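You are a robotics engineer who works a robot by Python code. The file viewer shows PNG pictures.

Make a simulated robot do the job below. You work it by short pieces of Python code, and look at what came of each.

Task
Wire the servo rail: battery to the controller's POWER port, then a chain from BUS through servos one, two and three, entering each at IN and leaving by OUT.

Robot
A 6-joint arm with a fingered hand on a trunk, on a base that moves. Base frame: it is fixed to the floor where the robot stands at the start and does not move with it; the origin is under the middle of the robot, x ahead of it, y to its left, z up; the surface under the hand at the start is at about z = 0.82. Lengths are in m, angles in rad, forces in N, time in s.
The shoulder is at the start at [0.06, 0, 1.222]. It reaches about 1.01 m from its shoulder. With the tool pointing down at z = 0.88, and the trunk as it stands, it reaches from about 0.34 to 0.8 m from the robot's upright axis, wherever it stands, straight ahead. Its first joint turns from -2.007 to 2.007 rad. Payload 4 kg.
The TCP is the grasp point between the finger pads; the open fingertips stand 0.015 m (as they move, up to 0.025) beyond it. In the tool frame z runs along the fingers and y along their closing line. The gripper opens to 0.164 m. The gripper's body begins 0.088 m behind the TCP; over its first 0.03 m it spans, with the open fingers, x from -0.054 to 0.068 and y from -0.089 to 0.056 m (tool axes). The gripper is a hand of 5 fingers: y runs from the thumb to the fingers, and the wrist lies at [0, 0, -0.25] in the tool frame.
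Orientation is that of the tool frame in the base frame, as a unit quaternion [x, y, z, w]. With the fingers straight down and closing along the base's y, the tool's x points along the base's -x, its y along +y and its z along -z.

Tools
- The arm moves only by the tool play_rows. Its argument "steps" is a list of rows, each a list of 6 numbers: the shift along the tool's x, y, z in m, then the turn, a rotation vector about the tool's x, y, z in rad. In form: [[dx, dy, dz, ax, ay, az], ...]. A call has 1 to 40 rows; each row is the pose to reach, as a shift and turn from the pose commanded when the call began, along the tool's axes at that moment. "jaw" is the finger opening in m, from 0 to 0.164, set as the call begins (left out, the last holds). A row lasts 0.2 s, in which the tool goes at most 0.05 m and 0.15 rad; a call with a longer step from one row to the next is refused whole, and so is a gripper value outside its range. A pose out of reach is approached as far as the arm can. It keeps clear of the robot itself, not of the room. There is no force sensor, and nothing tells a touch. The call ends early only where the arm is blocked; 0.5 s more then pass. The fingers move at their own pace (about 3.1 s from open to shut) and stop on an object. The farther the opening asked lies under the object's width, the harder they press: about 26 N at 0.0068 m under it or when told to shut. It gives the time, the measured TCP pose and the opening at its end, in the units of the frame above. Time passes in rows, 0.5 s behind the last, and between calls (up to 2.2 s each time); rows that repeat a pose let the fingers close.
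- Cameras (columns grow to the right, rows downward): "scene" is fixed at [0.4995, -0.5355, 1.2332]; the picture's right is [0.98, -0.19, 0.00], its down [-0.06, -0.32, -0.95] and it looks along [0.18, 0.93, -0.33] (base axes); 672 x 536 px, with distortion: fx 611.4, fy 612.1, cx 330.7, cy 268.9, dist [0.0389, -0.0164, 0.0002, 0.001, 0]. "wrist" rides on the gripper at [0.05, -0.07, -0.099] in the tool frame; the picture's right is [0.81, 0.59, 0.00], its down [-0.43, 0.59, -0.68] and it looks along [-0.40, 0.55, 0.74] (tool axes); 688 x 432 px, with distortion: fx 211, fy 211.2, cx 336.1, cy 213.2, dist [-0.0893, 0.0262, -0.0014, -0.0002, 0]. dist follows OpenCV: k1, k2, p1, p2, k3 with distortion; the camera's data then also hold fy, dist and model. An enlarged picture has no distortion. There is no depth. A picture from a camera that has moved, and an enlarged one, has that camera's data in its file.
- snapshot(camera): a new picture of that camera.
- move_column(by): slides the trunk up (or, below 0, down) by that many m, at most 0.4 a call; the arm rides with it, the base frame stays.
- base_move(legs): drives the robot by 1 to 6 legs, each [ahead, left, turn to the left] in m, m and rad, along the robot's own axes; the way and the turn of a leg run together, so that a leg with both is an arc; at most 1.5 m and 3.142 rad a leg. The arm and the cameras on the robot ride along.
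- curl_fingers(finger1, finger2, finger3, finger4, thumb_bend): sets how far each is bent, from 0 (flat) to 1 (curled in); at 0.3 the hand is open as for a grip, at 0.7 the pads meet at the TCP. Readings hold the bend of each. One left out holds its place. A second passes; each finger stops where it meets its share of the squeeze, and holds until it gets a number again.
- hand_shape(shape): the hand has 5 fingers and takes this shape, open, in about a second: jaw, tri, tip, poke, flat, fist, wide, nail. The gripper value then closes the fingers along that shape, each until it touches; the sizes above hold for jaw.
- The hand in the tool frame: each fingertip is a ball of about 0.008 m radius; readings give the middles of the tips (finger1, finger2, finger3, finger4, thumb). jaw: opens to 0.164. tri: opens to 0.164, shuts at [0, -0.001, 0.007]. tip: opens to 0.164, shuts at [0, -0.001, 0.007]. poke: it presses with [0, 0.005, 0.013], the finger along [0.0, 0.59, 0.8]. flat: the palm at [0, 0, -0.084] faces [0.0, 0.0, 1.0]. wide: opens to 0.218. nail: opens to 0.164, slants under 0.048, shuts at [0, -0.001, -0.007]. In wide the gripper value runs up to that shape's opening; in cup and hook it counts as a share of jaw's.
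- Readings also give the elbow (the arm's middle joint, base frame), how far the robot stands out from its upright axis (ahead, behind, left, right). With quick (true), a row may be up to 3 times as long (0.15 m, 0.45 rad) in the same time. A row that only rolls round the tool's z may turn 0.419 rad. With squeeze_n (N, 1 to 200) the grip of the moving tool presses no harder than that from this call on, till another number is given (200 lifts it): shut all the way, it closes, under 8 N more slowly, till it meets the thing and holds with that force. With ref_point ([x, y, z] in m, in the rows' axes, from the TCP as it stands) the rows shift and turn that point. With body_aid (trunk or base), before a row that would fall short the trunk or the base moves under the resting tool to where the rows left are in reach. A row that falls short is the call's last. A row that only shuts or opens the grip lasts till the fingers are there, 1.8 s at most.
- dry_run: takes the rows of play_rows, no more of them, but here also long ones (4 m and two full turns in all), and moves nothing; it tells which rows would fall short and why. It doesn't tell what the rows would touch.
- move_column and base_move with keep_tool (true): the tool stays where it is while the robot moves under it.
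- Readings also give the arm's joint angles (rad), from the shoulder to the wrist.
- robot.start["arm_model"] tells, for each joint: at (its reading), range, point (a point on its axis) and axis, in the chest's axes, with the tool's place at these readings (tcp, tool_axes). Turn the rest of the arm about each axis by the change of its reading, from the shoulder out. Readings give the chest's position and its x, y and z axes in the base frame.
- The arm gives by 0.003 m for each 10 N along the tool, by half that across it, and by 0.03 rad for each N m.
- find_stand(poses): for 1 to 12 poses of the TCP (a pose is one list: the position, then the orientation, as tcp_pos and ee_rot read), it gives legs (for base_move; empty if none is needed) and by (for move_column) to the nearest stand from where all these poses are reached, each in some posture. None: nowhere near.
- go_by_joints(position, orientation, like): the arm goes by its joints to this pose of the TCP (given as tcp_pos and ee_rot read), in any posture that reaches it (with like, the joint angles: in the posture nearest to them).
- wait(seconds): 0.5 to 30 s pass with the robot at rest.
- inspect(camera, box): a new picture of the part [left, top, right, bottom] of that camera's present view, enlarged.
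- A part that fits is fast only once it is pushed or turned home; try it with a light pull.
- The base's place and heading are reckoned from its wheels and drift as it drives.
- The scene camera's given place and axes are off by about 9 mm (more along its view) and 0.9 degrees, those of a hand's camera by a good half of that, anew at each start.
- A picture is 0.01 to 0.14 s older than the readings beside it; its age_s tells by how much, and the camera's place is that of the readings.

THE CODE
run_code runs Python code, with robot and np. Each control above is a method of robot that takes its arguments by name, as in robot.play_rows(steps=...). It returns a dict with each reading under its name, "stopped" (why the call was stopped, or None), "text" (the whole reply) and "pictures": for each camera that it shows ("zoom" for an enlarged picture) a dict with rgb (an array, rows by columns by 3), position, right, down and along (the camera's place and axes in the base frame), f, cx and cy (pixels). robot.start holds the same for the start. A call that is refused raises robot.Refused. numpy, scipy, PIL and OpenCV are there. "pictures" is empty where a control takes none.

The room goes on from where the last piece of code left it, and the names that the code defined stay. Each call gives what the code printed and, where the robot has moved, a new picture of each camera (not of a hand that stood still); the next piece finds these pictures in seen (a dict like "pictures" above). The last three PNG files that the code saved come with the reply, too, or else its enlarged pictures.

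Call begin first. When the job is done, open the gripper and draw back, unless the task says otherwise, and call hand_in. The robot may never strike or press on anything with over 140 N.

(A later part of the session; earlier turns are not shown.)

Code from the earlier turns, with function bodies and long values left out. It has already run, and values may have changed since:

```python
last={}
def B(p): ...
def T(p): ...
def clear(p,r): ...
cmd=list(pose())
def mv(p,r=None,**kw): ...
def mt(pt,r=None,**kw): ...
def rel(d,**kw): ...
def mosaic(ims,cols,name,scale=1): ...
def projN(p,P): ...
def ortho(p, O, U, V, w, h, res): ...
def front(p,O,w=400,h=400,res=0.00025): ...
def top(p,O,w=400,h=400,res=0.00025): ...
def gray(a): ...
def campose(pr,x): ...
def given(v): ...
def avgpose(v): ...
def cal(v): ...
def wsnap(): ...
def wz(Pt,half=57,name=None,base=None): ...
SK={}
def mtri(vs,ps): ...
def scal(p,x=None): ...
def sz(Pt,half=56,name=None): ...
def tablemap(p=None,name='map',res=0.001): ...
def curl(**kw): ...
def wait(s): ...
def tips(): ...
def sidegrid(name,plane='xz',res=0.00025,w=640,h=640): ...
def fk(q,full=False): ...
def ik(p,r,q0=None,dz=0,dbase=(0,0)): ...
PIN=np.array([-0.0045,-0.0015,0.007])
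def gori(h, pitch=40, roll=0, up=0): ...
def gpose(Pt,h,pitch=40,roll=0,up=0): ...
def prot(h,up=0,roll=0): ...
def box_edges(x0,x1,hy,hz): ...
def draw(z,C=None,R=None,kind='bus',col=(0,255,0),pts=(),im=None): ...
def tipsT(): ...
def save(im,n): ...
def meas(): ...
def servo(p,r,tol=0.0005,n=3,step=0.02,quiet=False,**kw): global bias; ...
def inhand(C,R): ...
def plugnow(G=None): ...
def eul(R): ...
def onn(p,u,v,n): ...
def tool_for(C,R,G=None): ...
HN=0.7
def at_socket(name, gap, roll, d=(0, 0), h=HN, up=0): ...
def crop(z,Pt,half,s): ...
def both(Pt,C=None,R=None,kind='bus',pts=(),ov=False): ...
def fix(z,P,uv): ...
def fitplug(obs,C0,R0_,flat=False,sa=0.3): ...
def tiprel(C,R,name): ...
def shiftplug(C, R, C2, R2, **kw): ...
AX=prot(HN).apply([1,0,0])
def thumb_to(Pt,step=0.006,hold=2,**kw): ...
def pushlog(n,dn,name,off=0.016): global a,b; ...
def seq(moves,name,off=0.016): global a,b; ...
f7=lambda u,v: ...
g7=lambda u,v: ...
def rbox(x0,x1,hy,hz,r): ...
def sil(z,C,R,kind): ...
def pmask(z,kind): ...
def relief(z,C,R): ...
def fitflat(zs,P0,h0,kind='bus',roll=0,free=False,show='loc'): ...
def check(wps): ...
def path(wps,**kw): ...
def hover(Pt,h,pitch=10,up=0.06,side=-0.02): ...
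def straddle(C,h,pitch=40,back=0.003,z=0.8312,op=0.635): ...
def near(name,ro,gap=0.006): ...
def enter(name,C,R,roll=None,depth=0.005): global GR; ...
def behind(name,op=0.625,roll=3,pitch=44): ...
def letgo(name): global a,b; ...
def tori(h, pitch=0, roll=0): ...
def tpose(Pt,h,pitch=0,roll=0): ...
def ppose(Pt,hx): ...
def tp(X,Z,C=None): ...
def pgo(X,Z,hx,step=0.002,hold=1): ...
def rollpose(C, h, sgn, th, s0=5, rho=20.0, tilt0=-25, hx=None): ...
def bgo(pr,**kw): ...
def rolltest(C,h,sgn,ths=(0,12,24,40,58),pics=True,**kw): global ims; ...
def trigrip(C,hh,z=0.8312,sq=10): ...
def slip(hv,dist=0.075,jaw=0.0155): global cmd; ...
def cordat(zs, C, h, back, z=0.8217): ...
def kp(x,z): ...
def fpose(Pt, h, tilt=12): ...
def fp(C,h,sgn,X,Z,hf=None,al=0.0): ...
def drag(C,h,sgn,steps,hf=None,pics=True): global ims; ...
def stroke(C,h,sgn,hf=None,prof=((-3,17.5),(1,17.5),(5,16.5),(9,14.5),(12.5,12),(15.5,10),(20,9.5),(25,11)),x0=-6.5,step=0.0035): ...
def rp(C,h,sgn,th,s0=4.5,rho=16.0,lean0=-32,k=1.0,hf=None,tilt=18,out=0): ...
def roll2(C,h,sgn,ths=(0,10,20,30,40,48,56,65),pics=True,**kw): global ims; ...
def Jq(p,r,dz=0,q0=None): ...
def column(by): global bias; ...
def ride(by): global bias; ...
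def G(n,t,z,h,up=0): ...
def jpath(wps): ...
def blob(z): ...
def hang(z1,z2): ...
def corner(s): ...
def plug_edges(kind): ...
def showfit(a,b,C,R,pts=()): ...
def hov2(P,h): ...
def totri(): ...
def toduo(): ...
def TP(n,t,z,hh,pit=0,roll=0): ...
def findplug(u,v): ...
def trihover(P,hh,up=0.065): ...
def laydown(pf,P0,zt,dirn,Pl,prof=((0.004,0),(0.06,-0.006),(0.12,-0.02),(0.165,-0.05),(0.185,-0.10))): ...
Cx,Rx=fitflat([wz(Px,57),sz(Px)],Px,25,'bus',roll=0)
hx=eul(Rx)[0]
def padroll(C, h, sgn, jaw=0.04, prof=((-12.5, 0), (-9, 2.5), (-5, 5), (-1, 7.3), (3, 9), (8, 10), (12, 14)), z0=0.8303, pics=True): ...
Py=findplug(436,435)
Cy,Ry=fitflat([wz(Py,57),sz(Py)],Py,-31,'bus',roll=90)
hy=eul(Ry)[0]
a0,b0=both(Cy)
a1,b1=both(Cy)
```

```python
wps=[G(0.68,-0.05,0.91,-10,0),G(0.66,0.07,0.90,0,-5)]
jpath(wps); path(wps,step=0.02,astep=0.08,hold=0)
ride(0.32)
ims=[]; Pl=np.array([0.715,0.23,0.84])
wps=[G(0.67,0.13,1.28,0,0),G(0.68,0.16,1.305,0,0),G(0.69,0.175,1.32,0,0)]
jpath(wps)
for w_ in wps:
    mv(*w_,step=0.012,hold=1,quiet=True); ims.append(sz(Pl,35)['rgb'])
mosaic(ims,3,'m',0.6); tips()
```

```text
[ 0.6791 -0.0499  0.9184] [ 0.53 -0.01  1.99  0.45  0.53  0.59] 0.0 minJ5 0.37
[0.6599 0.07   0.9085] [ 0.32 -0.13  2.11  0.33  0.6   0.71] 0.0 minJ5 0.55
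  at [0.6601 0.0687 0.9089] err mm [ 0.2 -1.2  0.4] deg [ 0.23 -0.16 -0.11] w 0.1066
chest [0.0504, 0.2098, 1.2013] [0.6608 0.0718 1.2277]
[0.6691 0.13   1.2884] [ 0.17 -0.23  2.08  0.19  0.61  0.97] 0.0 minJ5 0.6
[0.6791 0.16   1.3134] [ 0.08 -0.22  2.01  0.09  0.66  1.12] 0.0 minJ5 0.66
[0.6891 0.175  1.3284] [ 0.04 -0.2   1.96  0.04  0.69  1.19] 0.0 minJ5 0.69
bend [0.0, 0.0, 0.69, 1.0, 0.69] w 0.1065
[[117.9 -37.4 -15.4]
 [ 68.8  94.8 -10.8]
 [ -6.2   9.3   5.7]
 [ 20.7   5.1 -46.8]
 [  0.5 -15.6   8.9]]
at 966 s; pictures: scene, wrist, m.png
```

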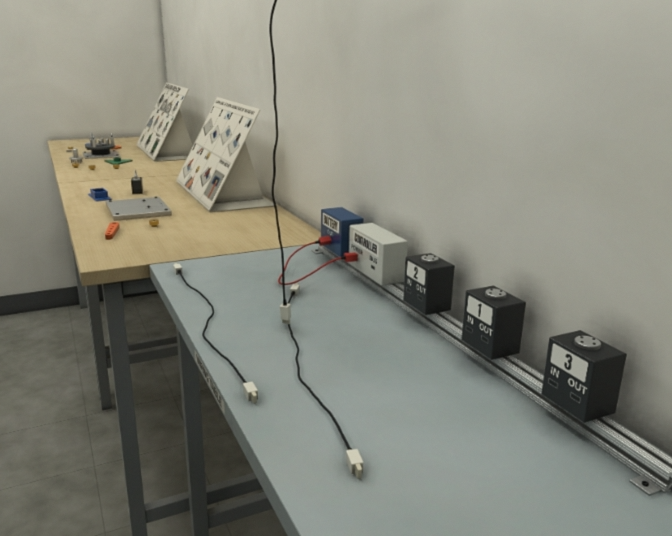

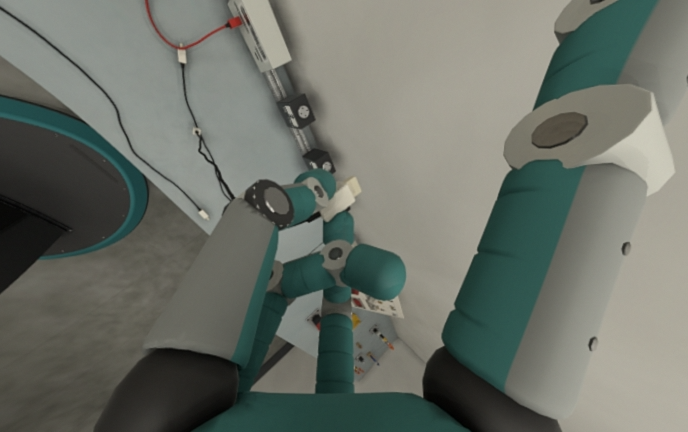

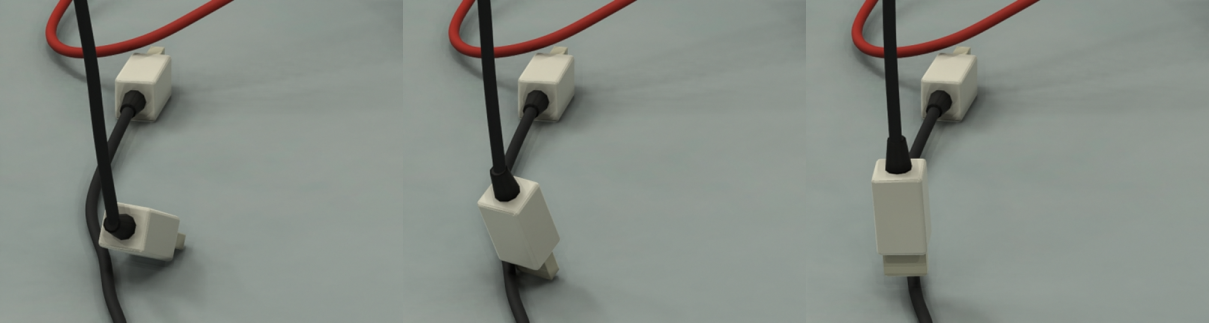

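```python
path([G(0.70,0.18,1.335,0,3),G(0.775,0.222,1.335,0,3)],step=0.008,hold=5)
laydown(lambda n,t,z:G(n,t,z,0,0),(0.775,0.222),1.313,232,np.array([0.745,0.21,0.84]),prof=((0.004,0),(0.06,-0.006),(0.12,-0.02),(0.16,-0.05),(0.175,-0.09)))
```

```text
at [0.7748 0.2201 1.3444] err mm [ 1.1 -1.8  1. ] deg [-0.13  0.02  0.06] w 0.1065
at 983 s; pictures: scene, wrist, m.png
```

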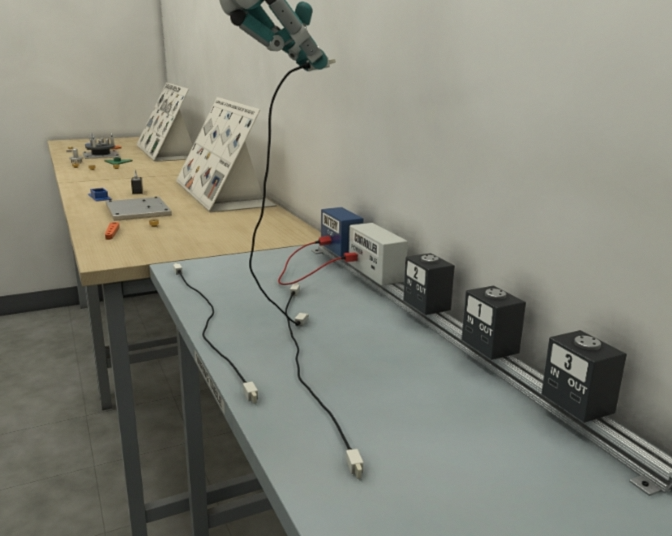

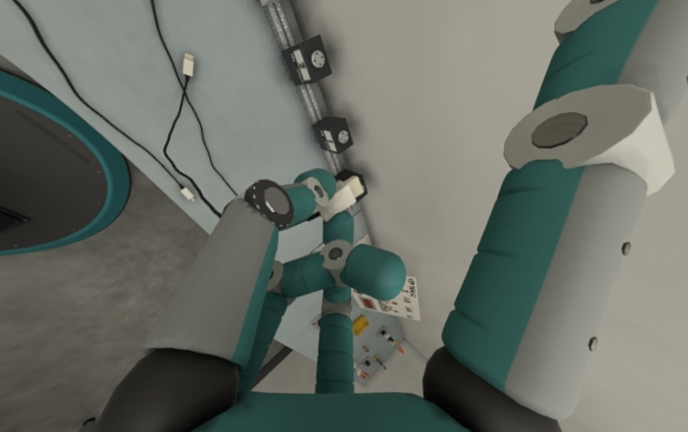

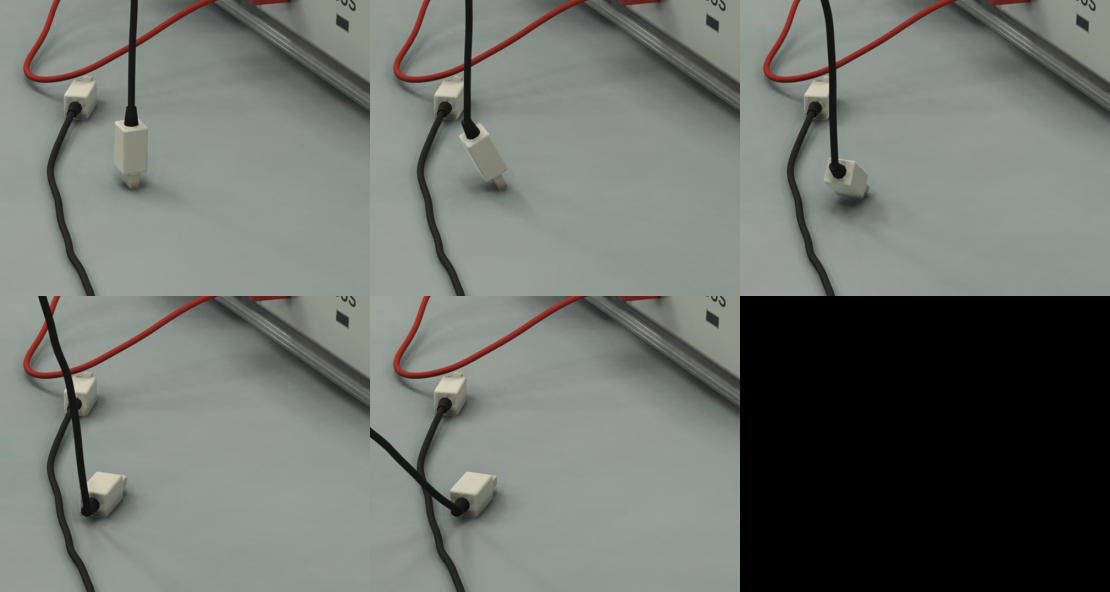

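```python
Px=findplug(302,319); print(Px)
ims=[sz(Px,25)['rgb'],wz(Px,30)['rgb']]
wps=[G(0.66,0.03,1.17,0,-5),G(0.72,-0.03,1.17,0,-5)]
jpath(wps); path(wps,step=0.014,hold=0)
ride(-0.27)
ims.append(sz(Px,25)['rgb']); mosaic(ims,3,'m',0.6)
Pp=T(cmd[0]+cmd[1].apply(PIN)); a,b=both(Pp+[0.006,0,0]); tips()
```

```text
[0.6983 0.2003 0.826 ]
[0.6599 0.03   1.1785] [ 0.42 -0.03  2.14  0.49  0.52  0.47] 0.0 minJ5 0.51
[ 0.7199 -0.03    1.1785] [0.48 0.18 1.89 0.51 0.58 0.41] 0.0 minJ5 0.54
  at [ 0.72   -0.031   1.1813] err mm [ 0.2 -1.   2.8] deg [-0.21  0.4   0.1 ] w 0.1065
chest [0.0486, 0.2097, 0.9333] [ 0.7185 -0.0309  0.9107]
bend [0.0, 0.0, 0.69, 1.0, 0.69] w 0.1065
[[117.9 -37.4 -15.4]
 [ 68.8  94.8 -10.8]
 [ -6.2   9.3   5.7]
 [ 20.7   5.1 -46.8]
 [  0.5 -15.6   8.9]]
at 991 s; pictures: scene, wrist, m.png, a.png, b.png
```

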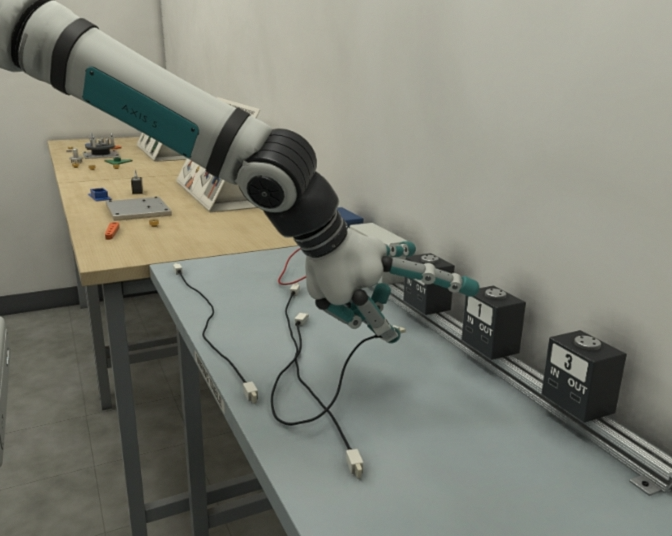

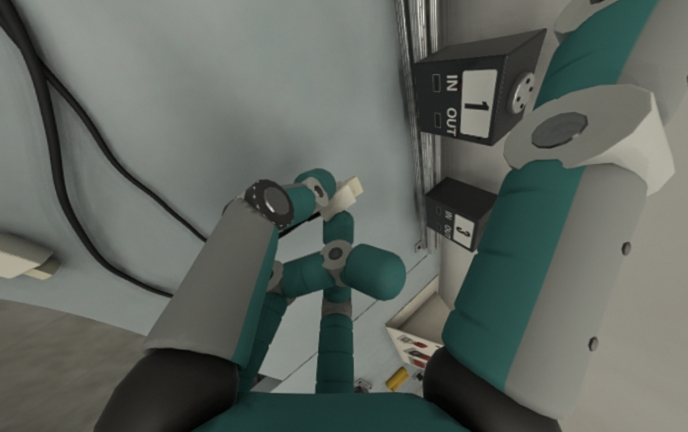

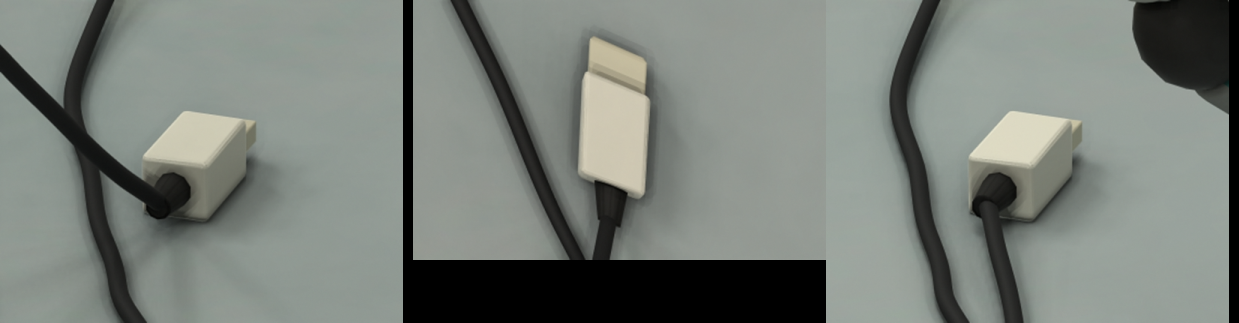

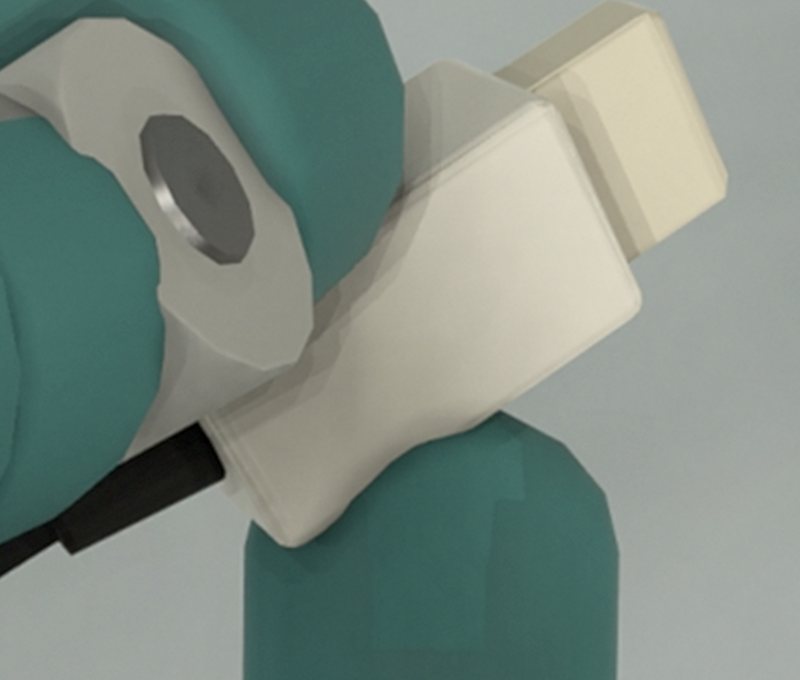

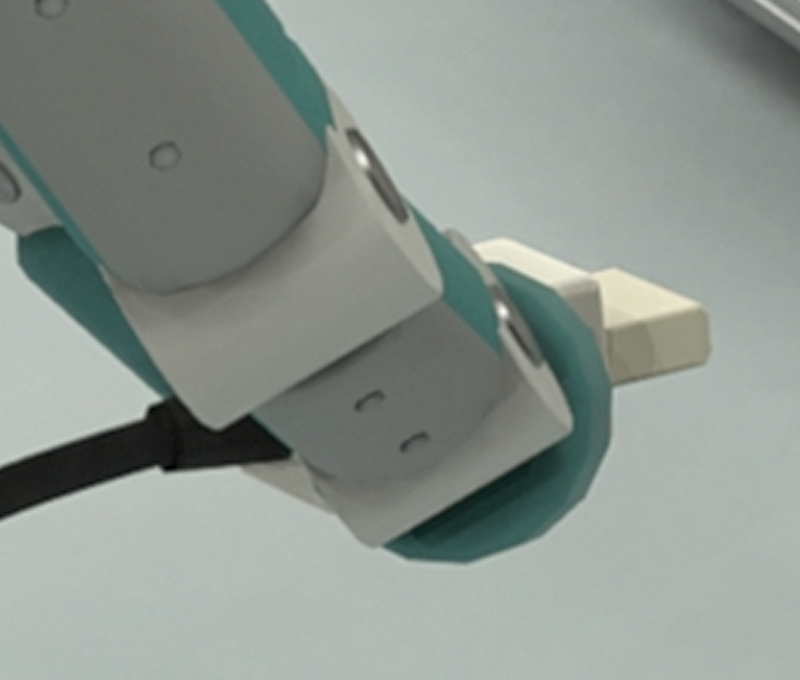

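```python
C,R=fitplug([(a,{'FTL':(545,105),'FTR':(636,303),'RTR':(292,543),'FBL':(443,65),'bTL':(655,14),'bTR':(722,185),'bBL':(610,5),'eTL':(410,192)}),(b,{'FTL':(497,242),'FTR':(592,280),'bTL':(617,270),'bTR':(703,310),'bBR':(705,360),'rel':(160,437)})],Pp,prot(0,5,-10),sa=1)
showfit(a,b,C,R); GR=inhand(C,R)
p,r=tool_for(*at_socket('1I',-0.005,0)); print(np.array([T(p+r.apply(x)) for x in last['fingertips']]),Jq(p,r,q0=last['joint angles']))
print(T(r.apply([0,0,1])))
```

```text
plug [ 0.7255 -0.0303  0.8988] h,up,roll [  1.2   1.5 -12.4] rms mm 0.43
[[ 0.9219  0.0411  0.9621]
 [ 0.9185 -0.0951  0.9256]
 [ 0.8458 -0.0237  0.8724]
 [ 0.8378 -0.0236  0.931 ]
 [ 0.8466  0.0022  0.8745]] ([0.42, 0.56, 1.42, 0.58, 0.77, 0.57], np.float64(0.0))
[ 0.5437  0.1725 -0.8214]
at 991 s; pictures: m.png
```

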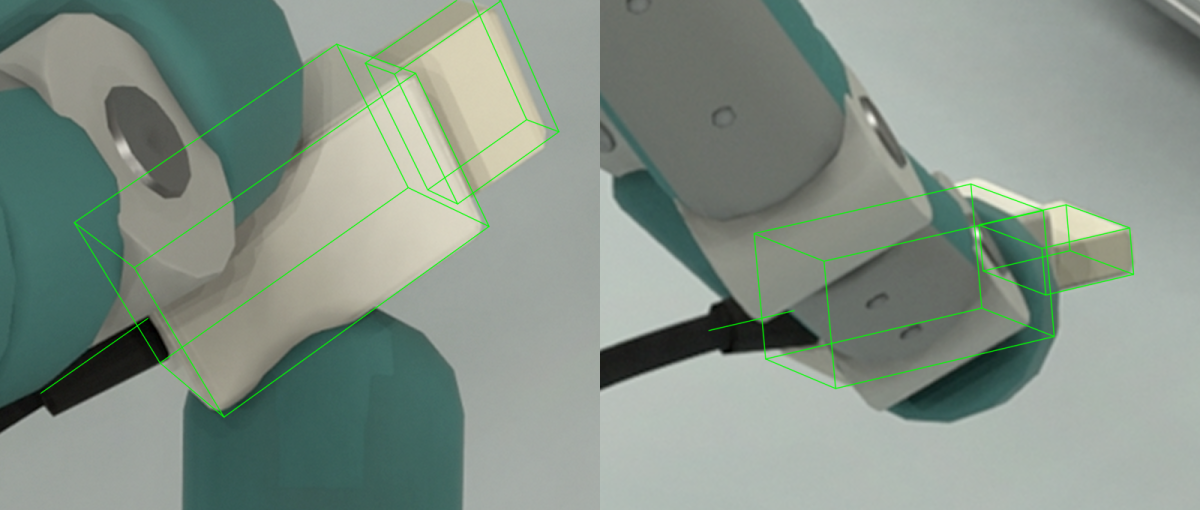

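```python
a,b=near('1I',0); C,R=plugnow(); print(C,eul(R))
showfit(a,b,C,R,pts=[SK['1I']])
```

```text
tips at half depth [ 0.9219  0.0411  0.9621  0.9185 -0.0951  0.9256] [0.42 0.56 0.   1.42 0.58 0.77 0.57]
  at [ 0.8078 -0.0155  0.8846] err mm [ 2.5 -0.5 -0.4] deg [ 0.16 -0.12  0.14] w 0.1065
  pinch at [ 0.8346 -0.0132  0.8725] err mm [ 0.4 -0.4 -0.2] deg [ 0.19 -0.18  0.15] its 2 bias [ 0.4 -0.2 -0.3]
bend [0.0, 0.0, 0.69, 1.0, 0.69] w 0.1065
[[117.9 -37.4 -15.4]
 [ 68.8  94.8 -10.8]
 [ -6.2   9.3   5.7]
 [ 20.7   5.1 -46.8]
 [  0.5 -15.6   8.9]]
[ 0.8403 -0.012   0.869 ] [0.9 0.2 0.2]
at 995 s; pictures: scene, wrist, a.png, b.png, m.png
```

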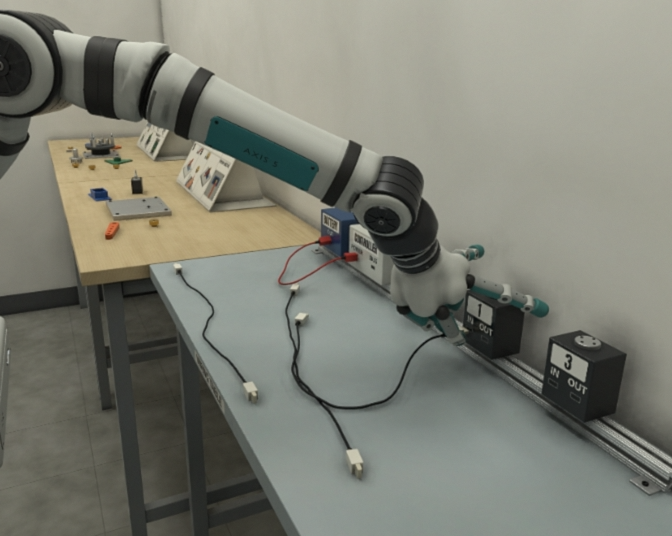

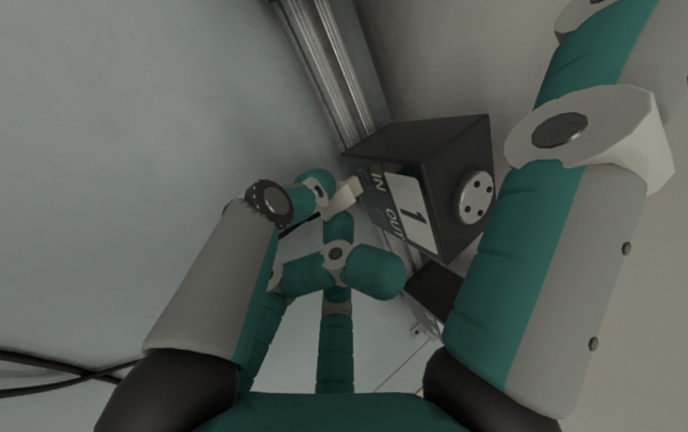

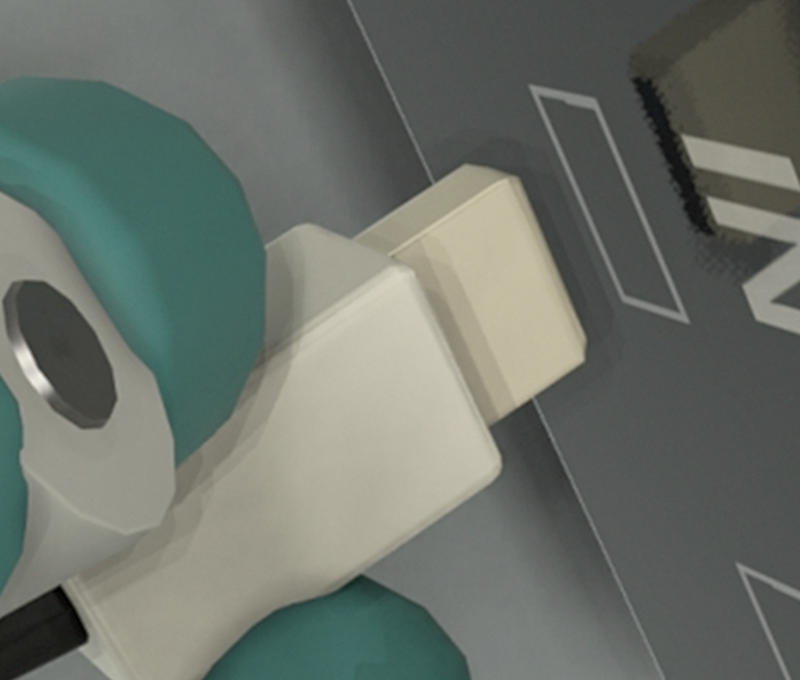

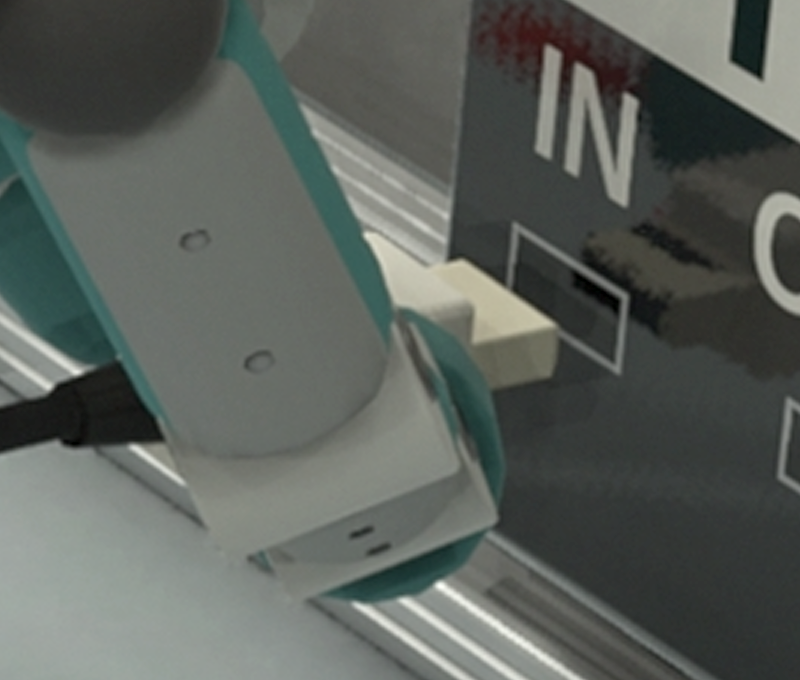

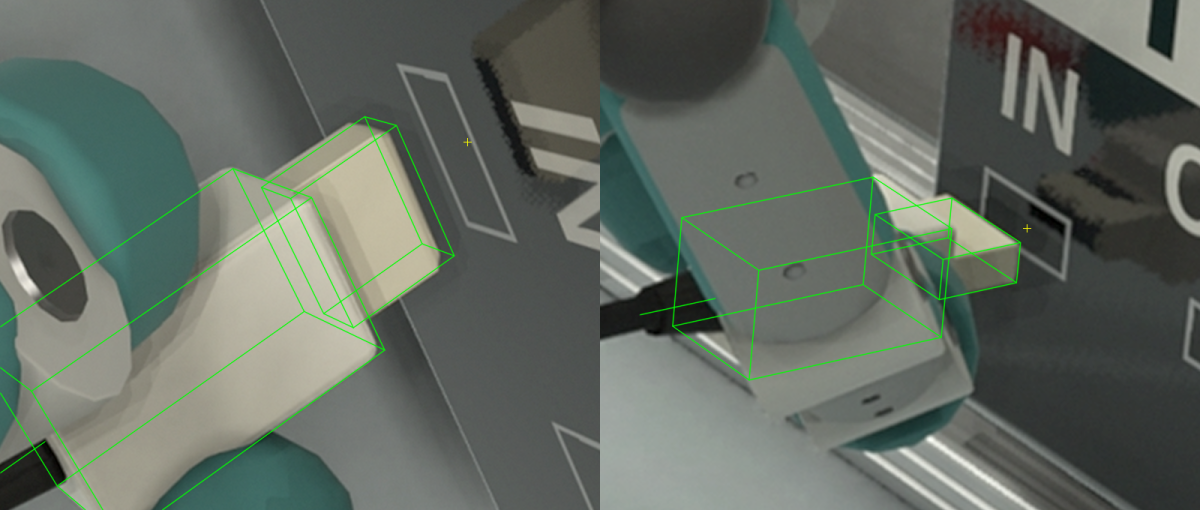

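```python
def quad(q):
    q=np.array(q,float); h=lambda p:np.r_[p,1]
    x=np.cross(np.cross(h(q[0]),h(q[2])),np.cross(h(q[1]),h(q[3]))); return x[:2]/x[2]
a2=fix(a,SK['1I'],quad([(531,87),(597,100),(688,322),(623,298)])); b2=fix(b,SK['1I'],quad([(516,224),(627,294),(620,372),(509,300)]))
C,R=fitplug([(a2,{'FTL':(402,267),'FTR':(497,468),'FBL':(303,228),'bTL':(512,177),'bTR':(582,350),'bBL':(468,167),'eTL':(265,355),'eTR':(370,570)}),(b2,{'FTL':(372,233),'FTR':(468,305),'bTL':(465,261),'bTR':(553,326),'bBR':(551,374),'rel':(72,413)})],C,R,sa=1)
tiprel(C,R,'1I')
sl=lambda nm:[SK[nm]+prot(HN).apply([0,y,z]) for y in(-.007,.007) for z in (-.003,.003)]
showfit(a2,b2,C,R,pts=sl('1I'))
```

```text
shift mm [1.  0.6 0.2]
  shift mm [ 0.  -0.3 -0.5]
plug [ 0.8413 -0.0118  0.8685] h,up,roll [ 1.7 -0.8 -0. ] rms mm 0.4
  tip rel socket (in, left, up) mm [-4.6  0.2 -0.9]
at 995 s; pictures: m.png
```

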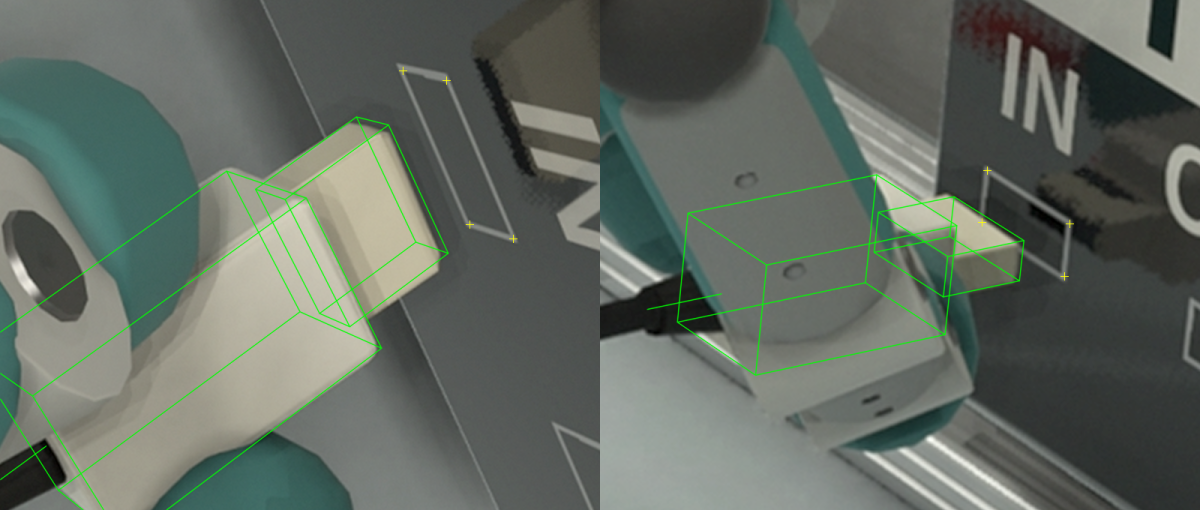

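```python
enter('1I',C,R,roll=0,depth=0.0045)
```

```text
0 err [-0.9  0.7  0.9] tips [ -6.2   9.3   5.7   0.5 -15.6   8.9]
at 997 s; pictures: scene, wrist, a.png, b.png
```

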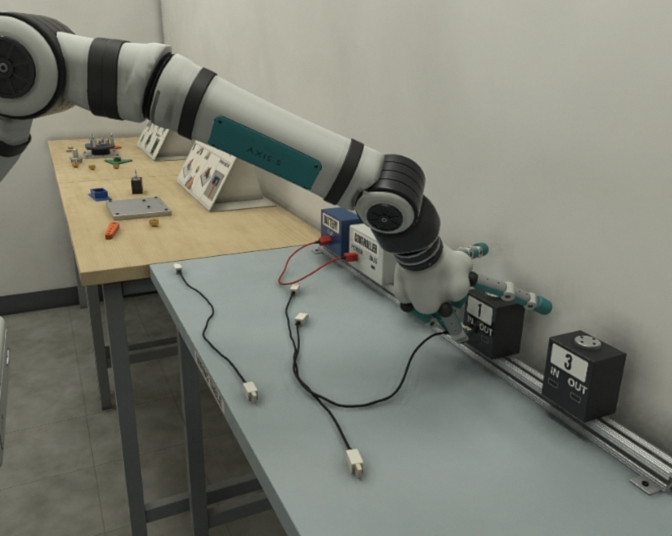

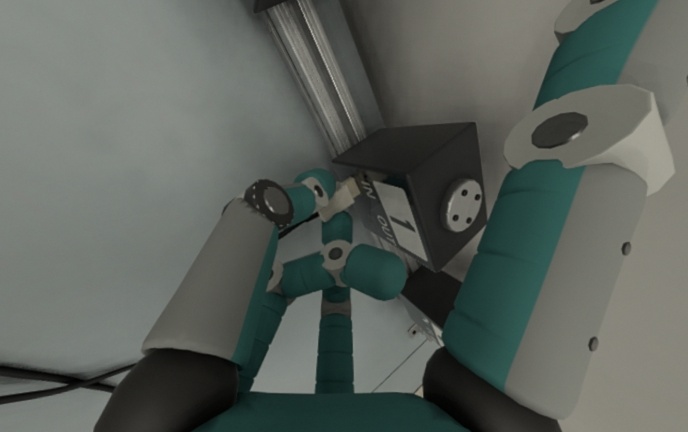

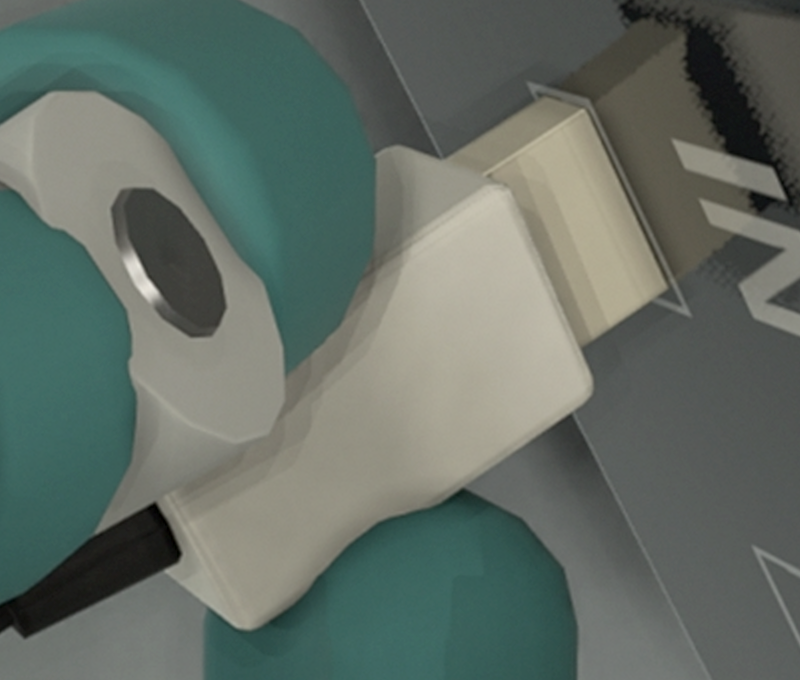

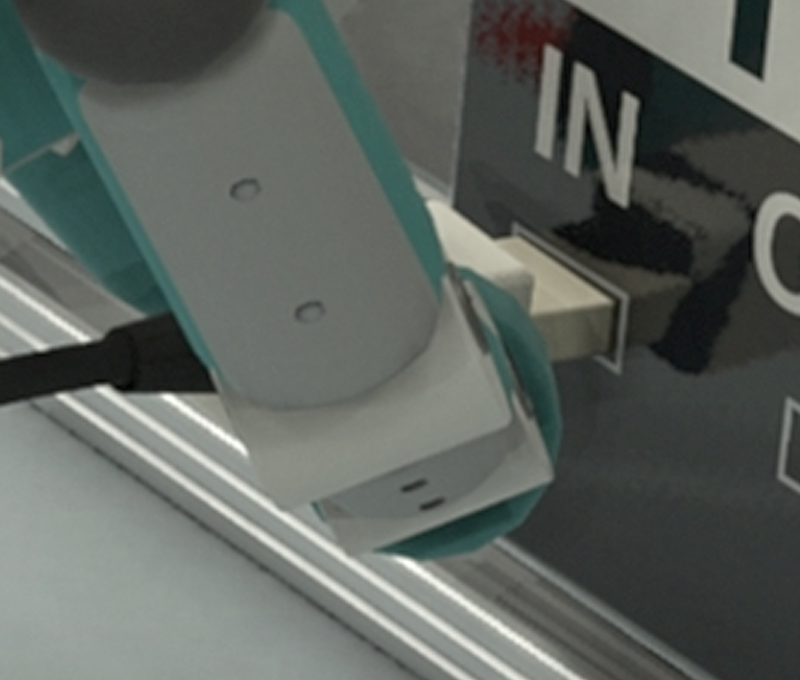

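```python
seq([(2.5,0,-0.4),(2,0,0),(2,0,0),(2,0,0)],'1I')
```

```text
0 err [-1.2  0.6  0.6] tips [ -7.2   9.3   6.3   0.5 -15.6   8.9]
1 err [-0.4 -0.2  1.4] tips [ -6.9   7.7   5.2   0.4 -16.4   9.5]
2 err [-2.1  0.3  1.4] tips [ -8.1   7.2   3.9   0.4 -16.4   9.5]
3 err [-1.6 -0.1  1.1] tips [ -9.3   6.6   5.    0.4 -16.2   9.8]
at 1002 s; pictures: scene, wrist, m.png
```

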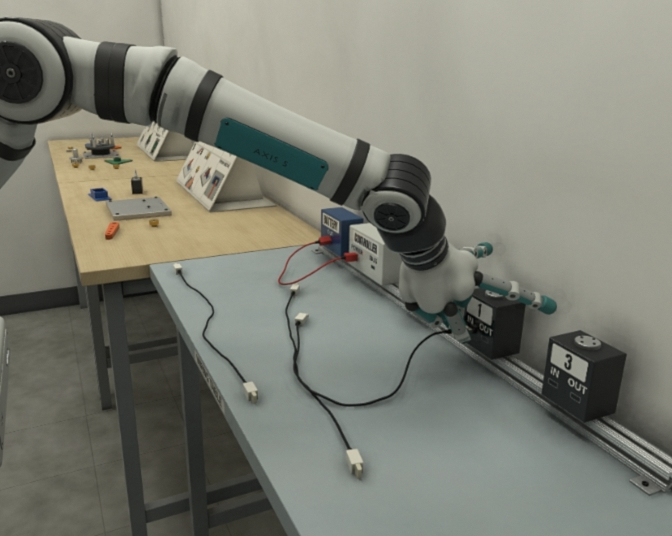

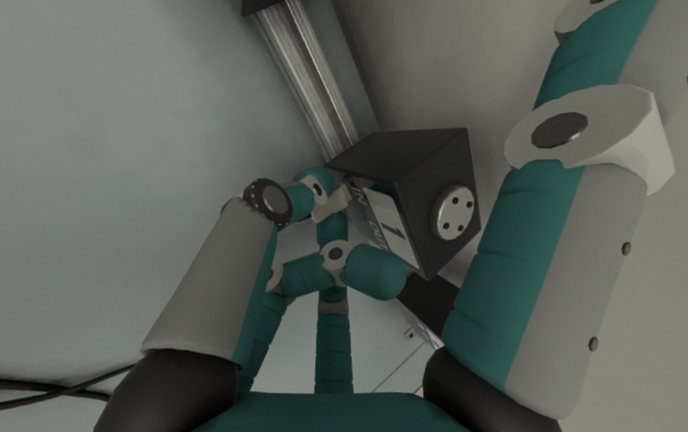

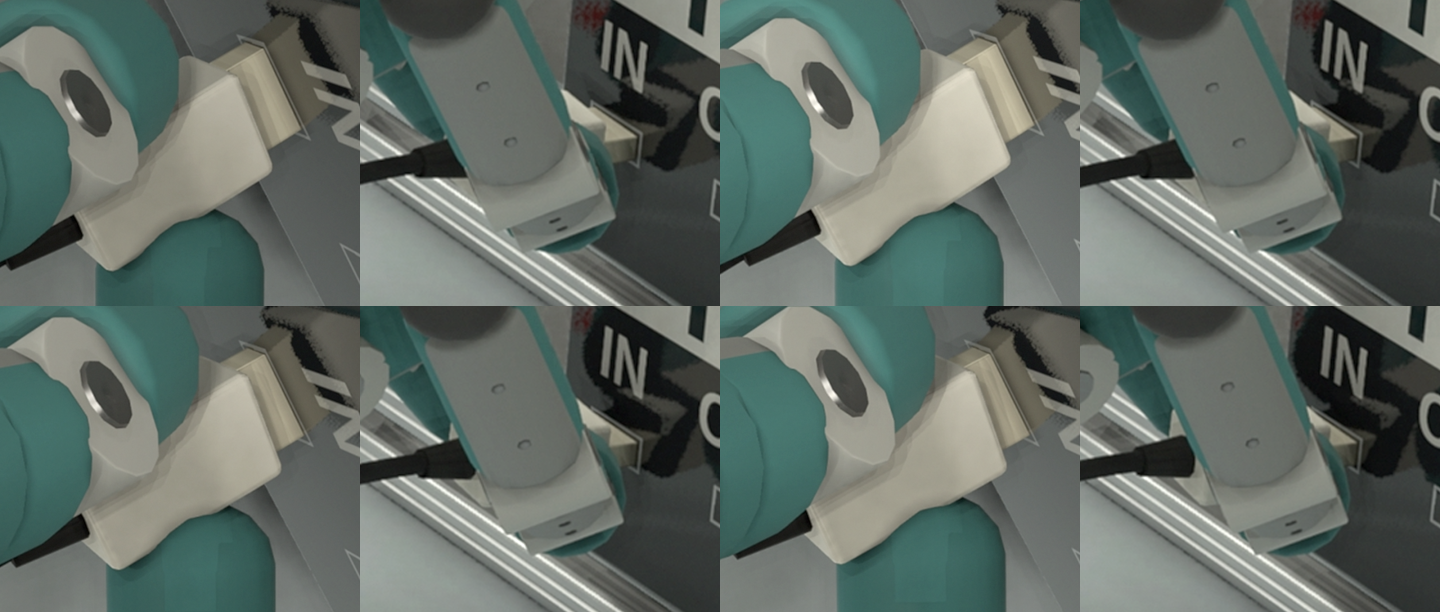

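```python
def behind(name,opt=0.63,opf=0.625,roll=3,pitch=44,dz=-0.0005,back=0.002):
    rel(-AX*back,step=0.001,hold=0,quiet=True)
    curl(thumb_bend=opt,finger3=opf)
    Pc=SK[name]+AX*(0.0045-0.034-0.0105)+[0,0,dz]
    servo(*gpose(Pc,HN,pitch,roll),step=0.004,n=2)
    return both(SK[name]-[0.022,0,0])
a,b=behind('1I'); tips()
```

```text
pinch at [ 0.8275 -0.0123  0.8696] err mm [-0.3 -0.5  1. ] deg [0.17 0.15 0.11] its 2 bias [ 0.8  0.8 -0.7]
bend [0.0, 0.0, 0.62, 1.0, 0.63] w 0.1049
[[117.9 -37.4 -15.4]
 [ 68.8  94.8 -10.8]
 [-16.   20.2   6.5]
 [ 20.7   5.1 -46.8]
 [ -0.4 -23.    6.8]]
at 1006 s; pictures: scene, wrist, a.png, b.png
```

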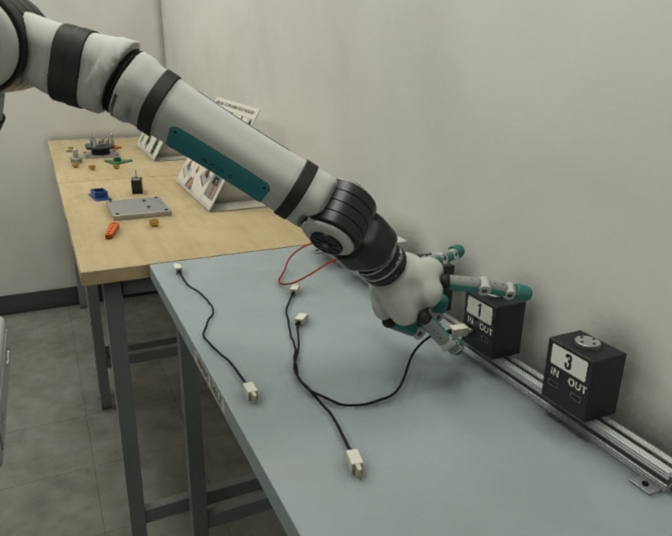

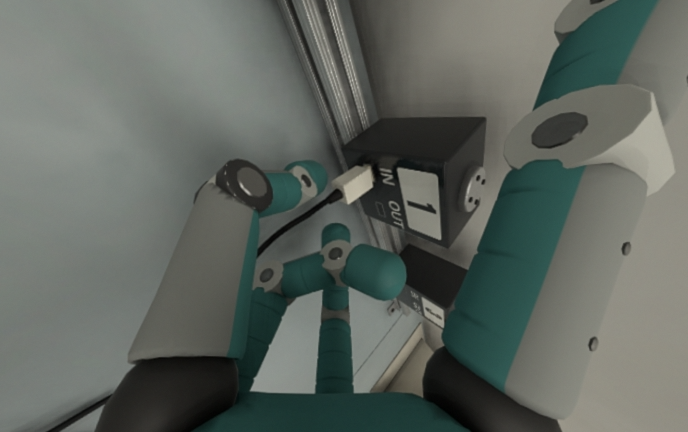

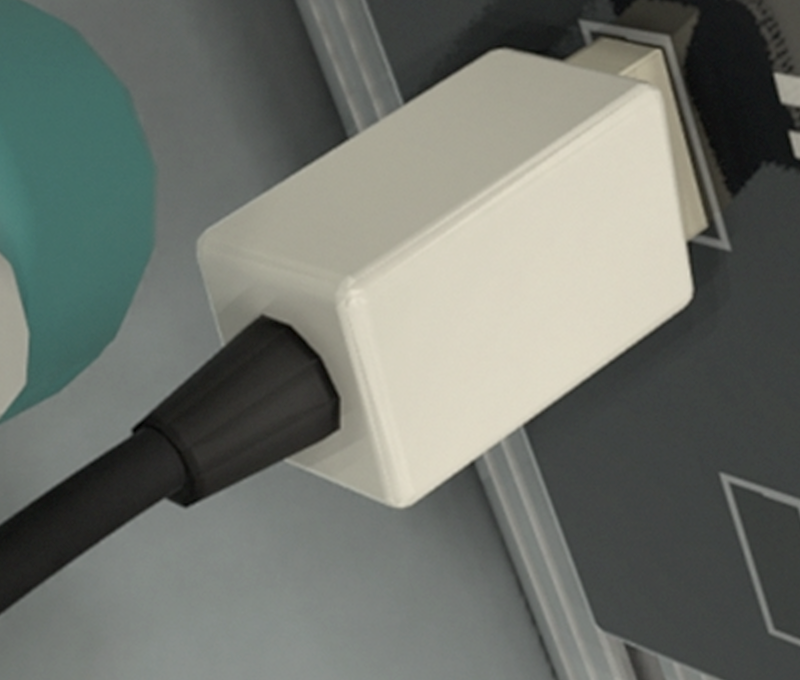

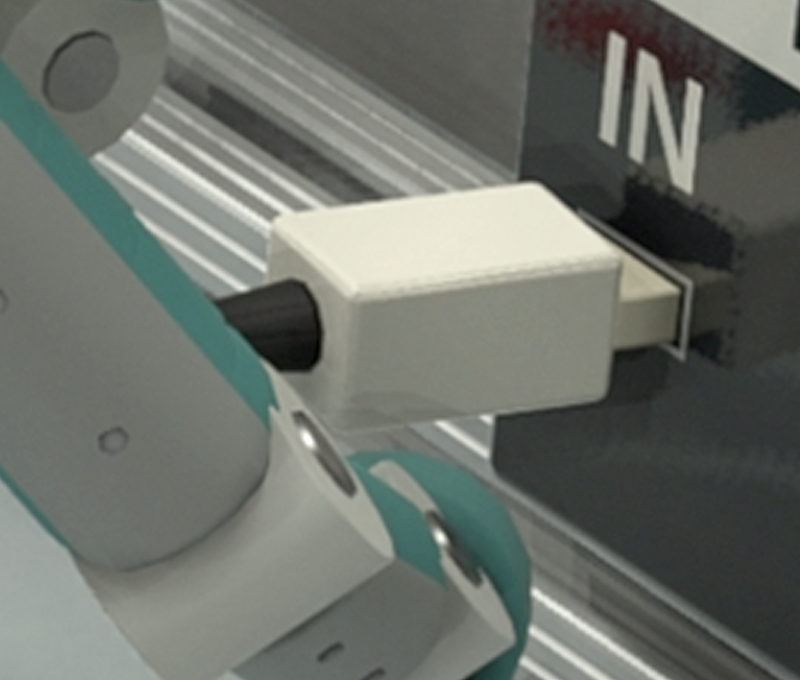

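```python
curl(thumb_bend=0.70,finger3=0.73); tips()
seq([(5,0,0),(3,0,0),(2,0,0),(2,0,0)],'1I',0.018)
```

```text
bend [0.0, 0.0, 0.7, 1.0, 0.69] w 0.1072
[[117.9 -37.4 -15.4]
 [ 68.8  94.8 -10.8]
 [ -4.7   7.1   6.6]
 [ 20.7   5.1 -46.8]
 [  1.   -9.7   7.1]]
0 err [-1.7 -1.2 -0.4] tips [ -4.1   5.1   4.7  -0.3 -10.5   8.5]
1 err [-3.3 -3.2 -0.2] tips [-4.2  6.9  4.7 -0.3 -9.1  7.1]
2 err [-1.1 -1.4  0.5] tips [ -5.1   3.3   4.9  -0.6 -11.5   7.8]
3 err [-2.9 -0.7 -1.3] tips [-4.5  7.   4.7 -0.5 -9.1  7.1]
at 1013 s; pictures: scene, wrist, m.png
```

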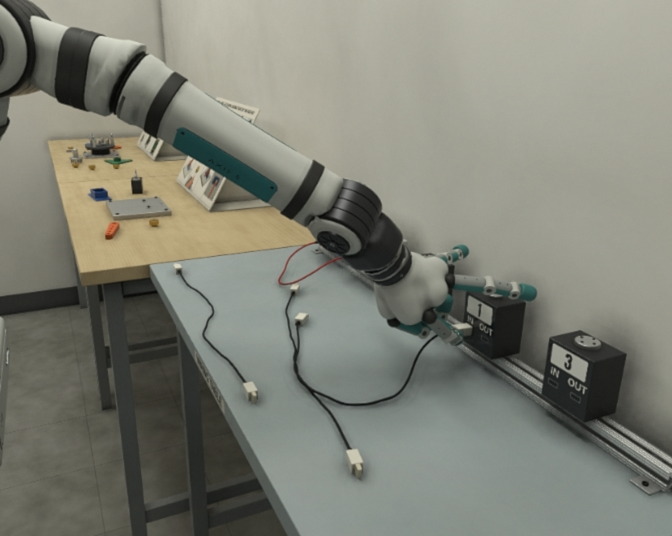

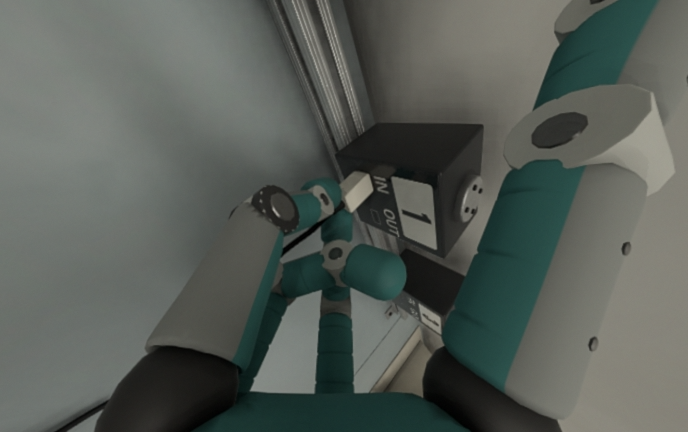

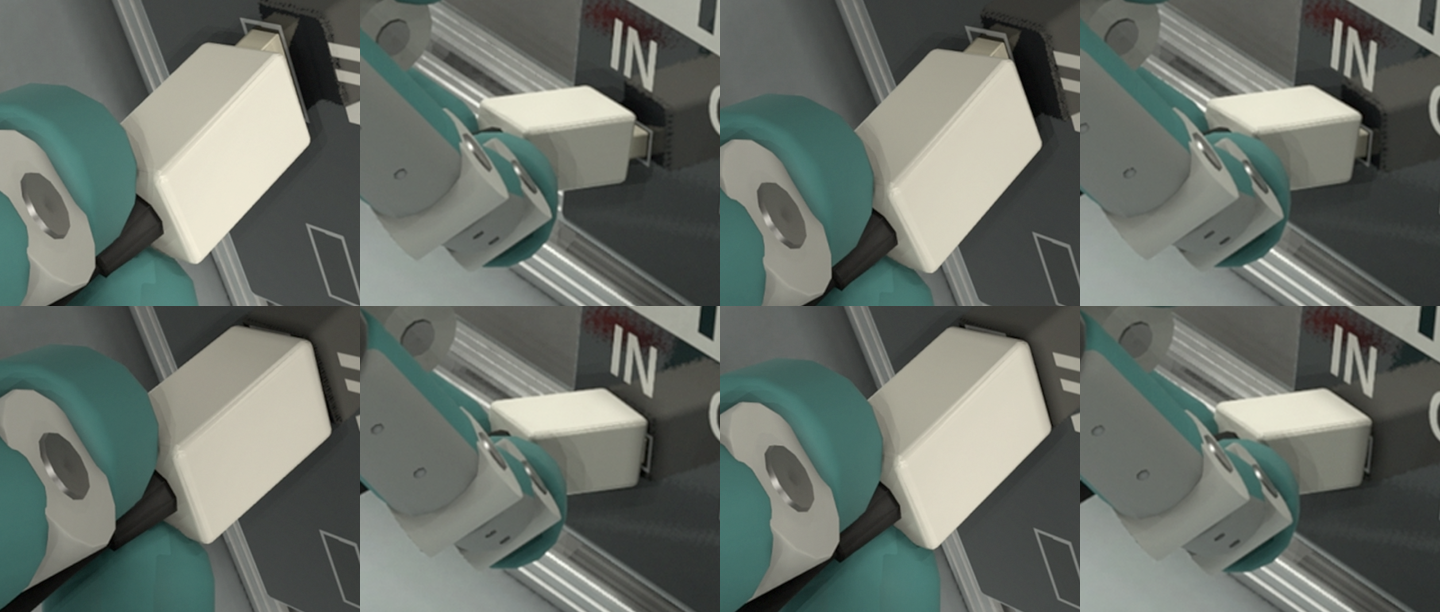

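```python
seq([(2,1,1)],'1I',0.018); im0=[a['rgb'],b['rgb']]
letgo('1I'); mosaic(im0,2,'m',0.6)
```

```text
0 err [-5.1 -2.2 -1.4] tips [ -6.6   5.5   5.2   0.1 -10.9   7.6]
at 1018 s; pictures: scene, wrist, a.png, b.png, m.png
```

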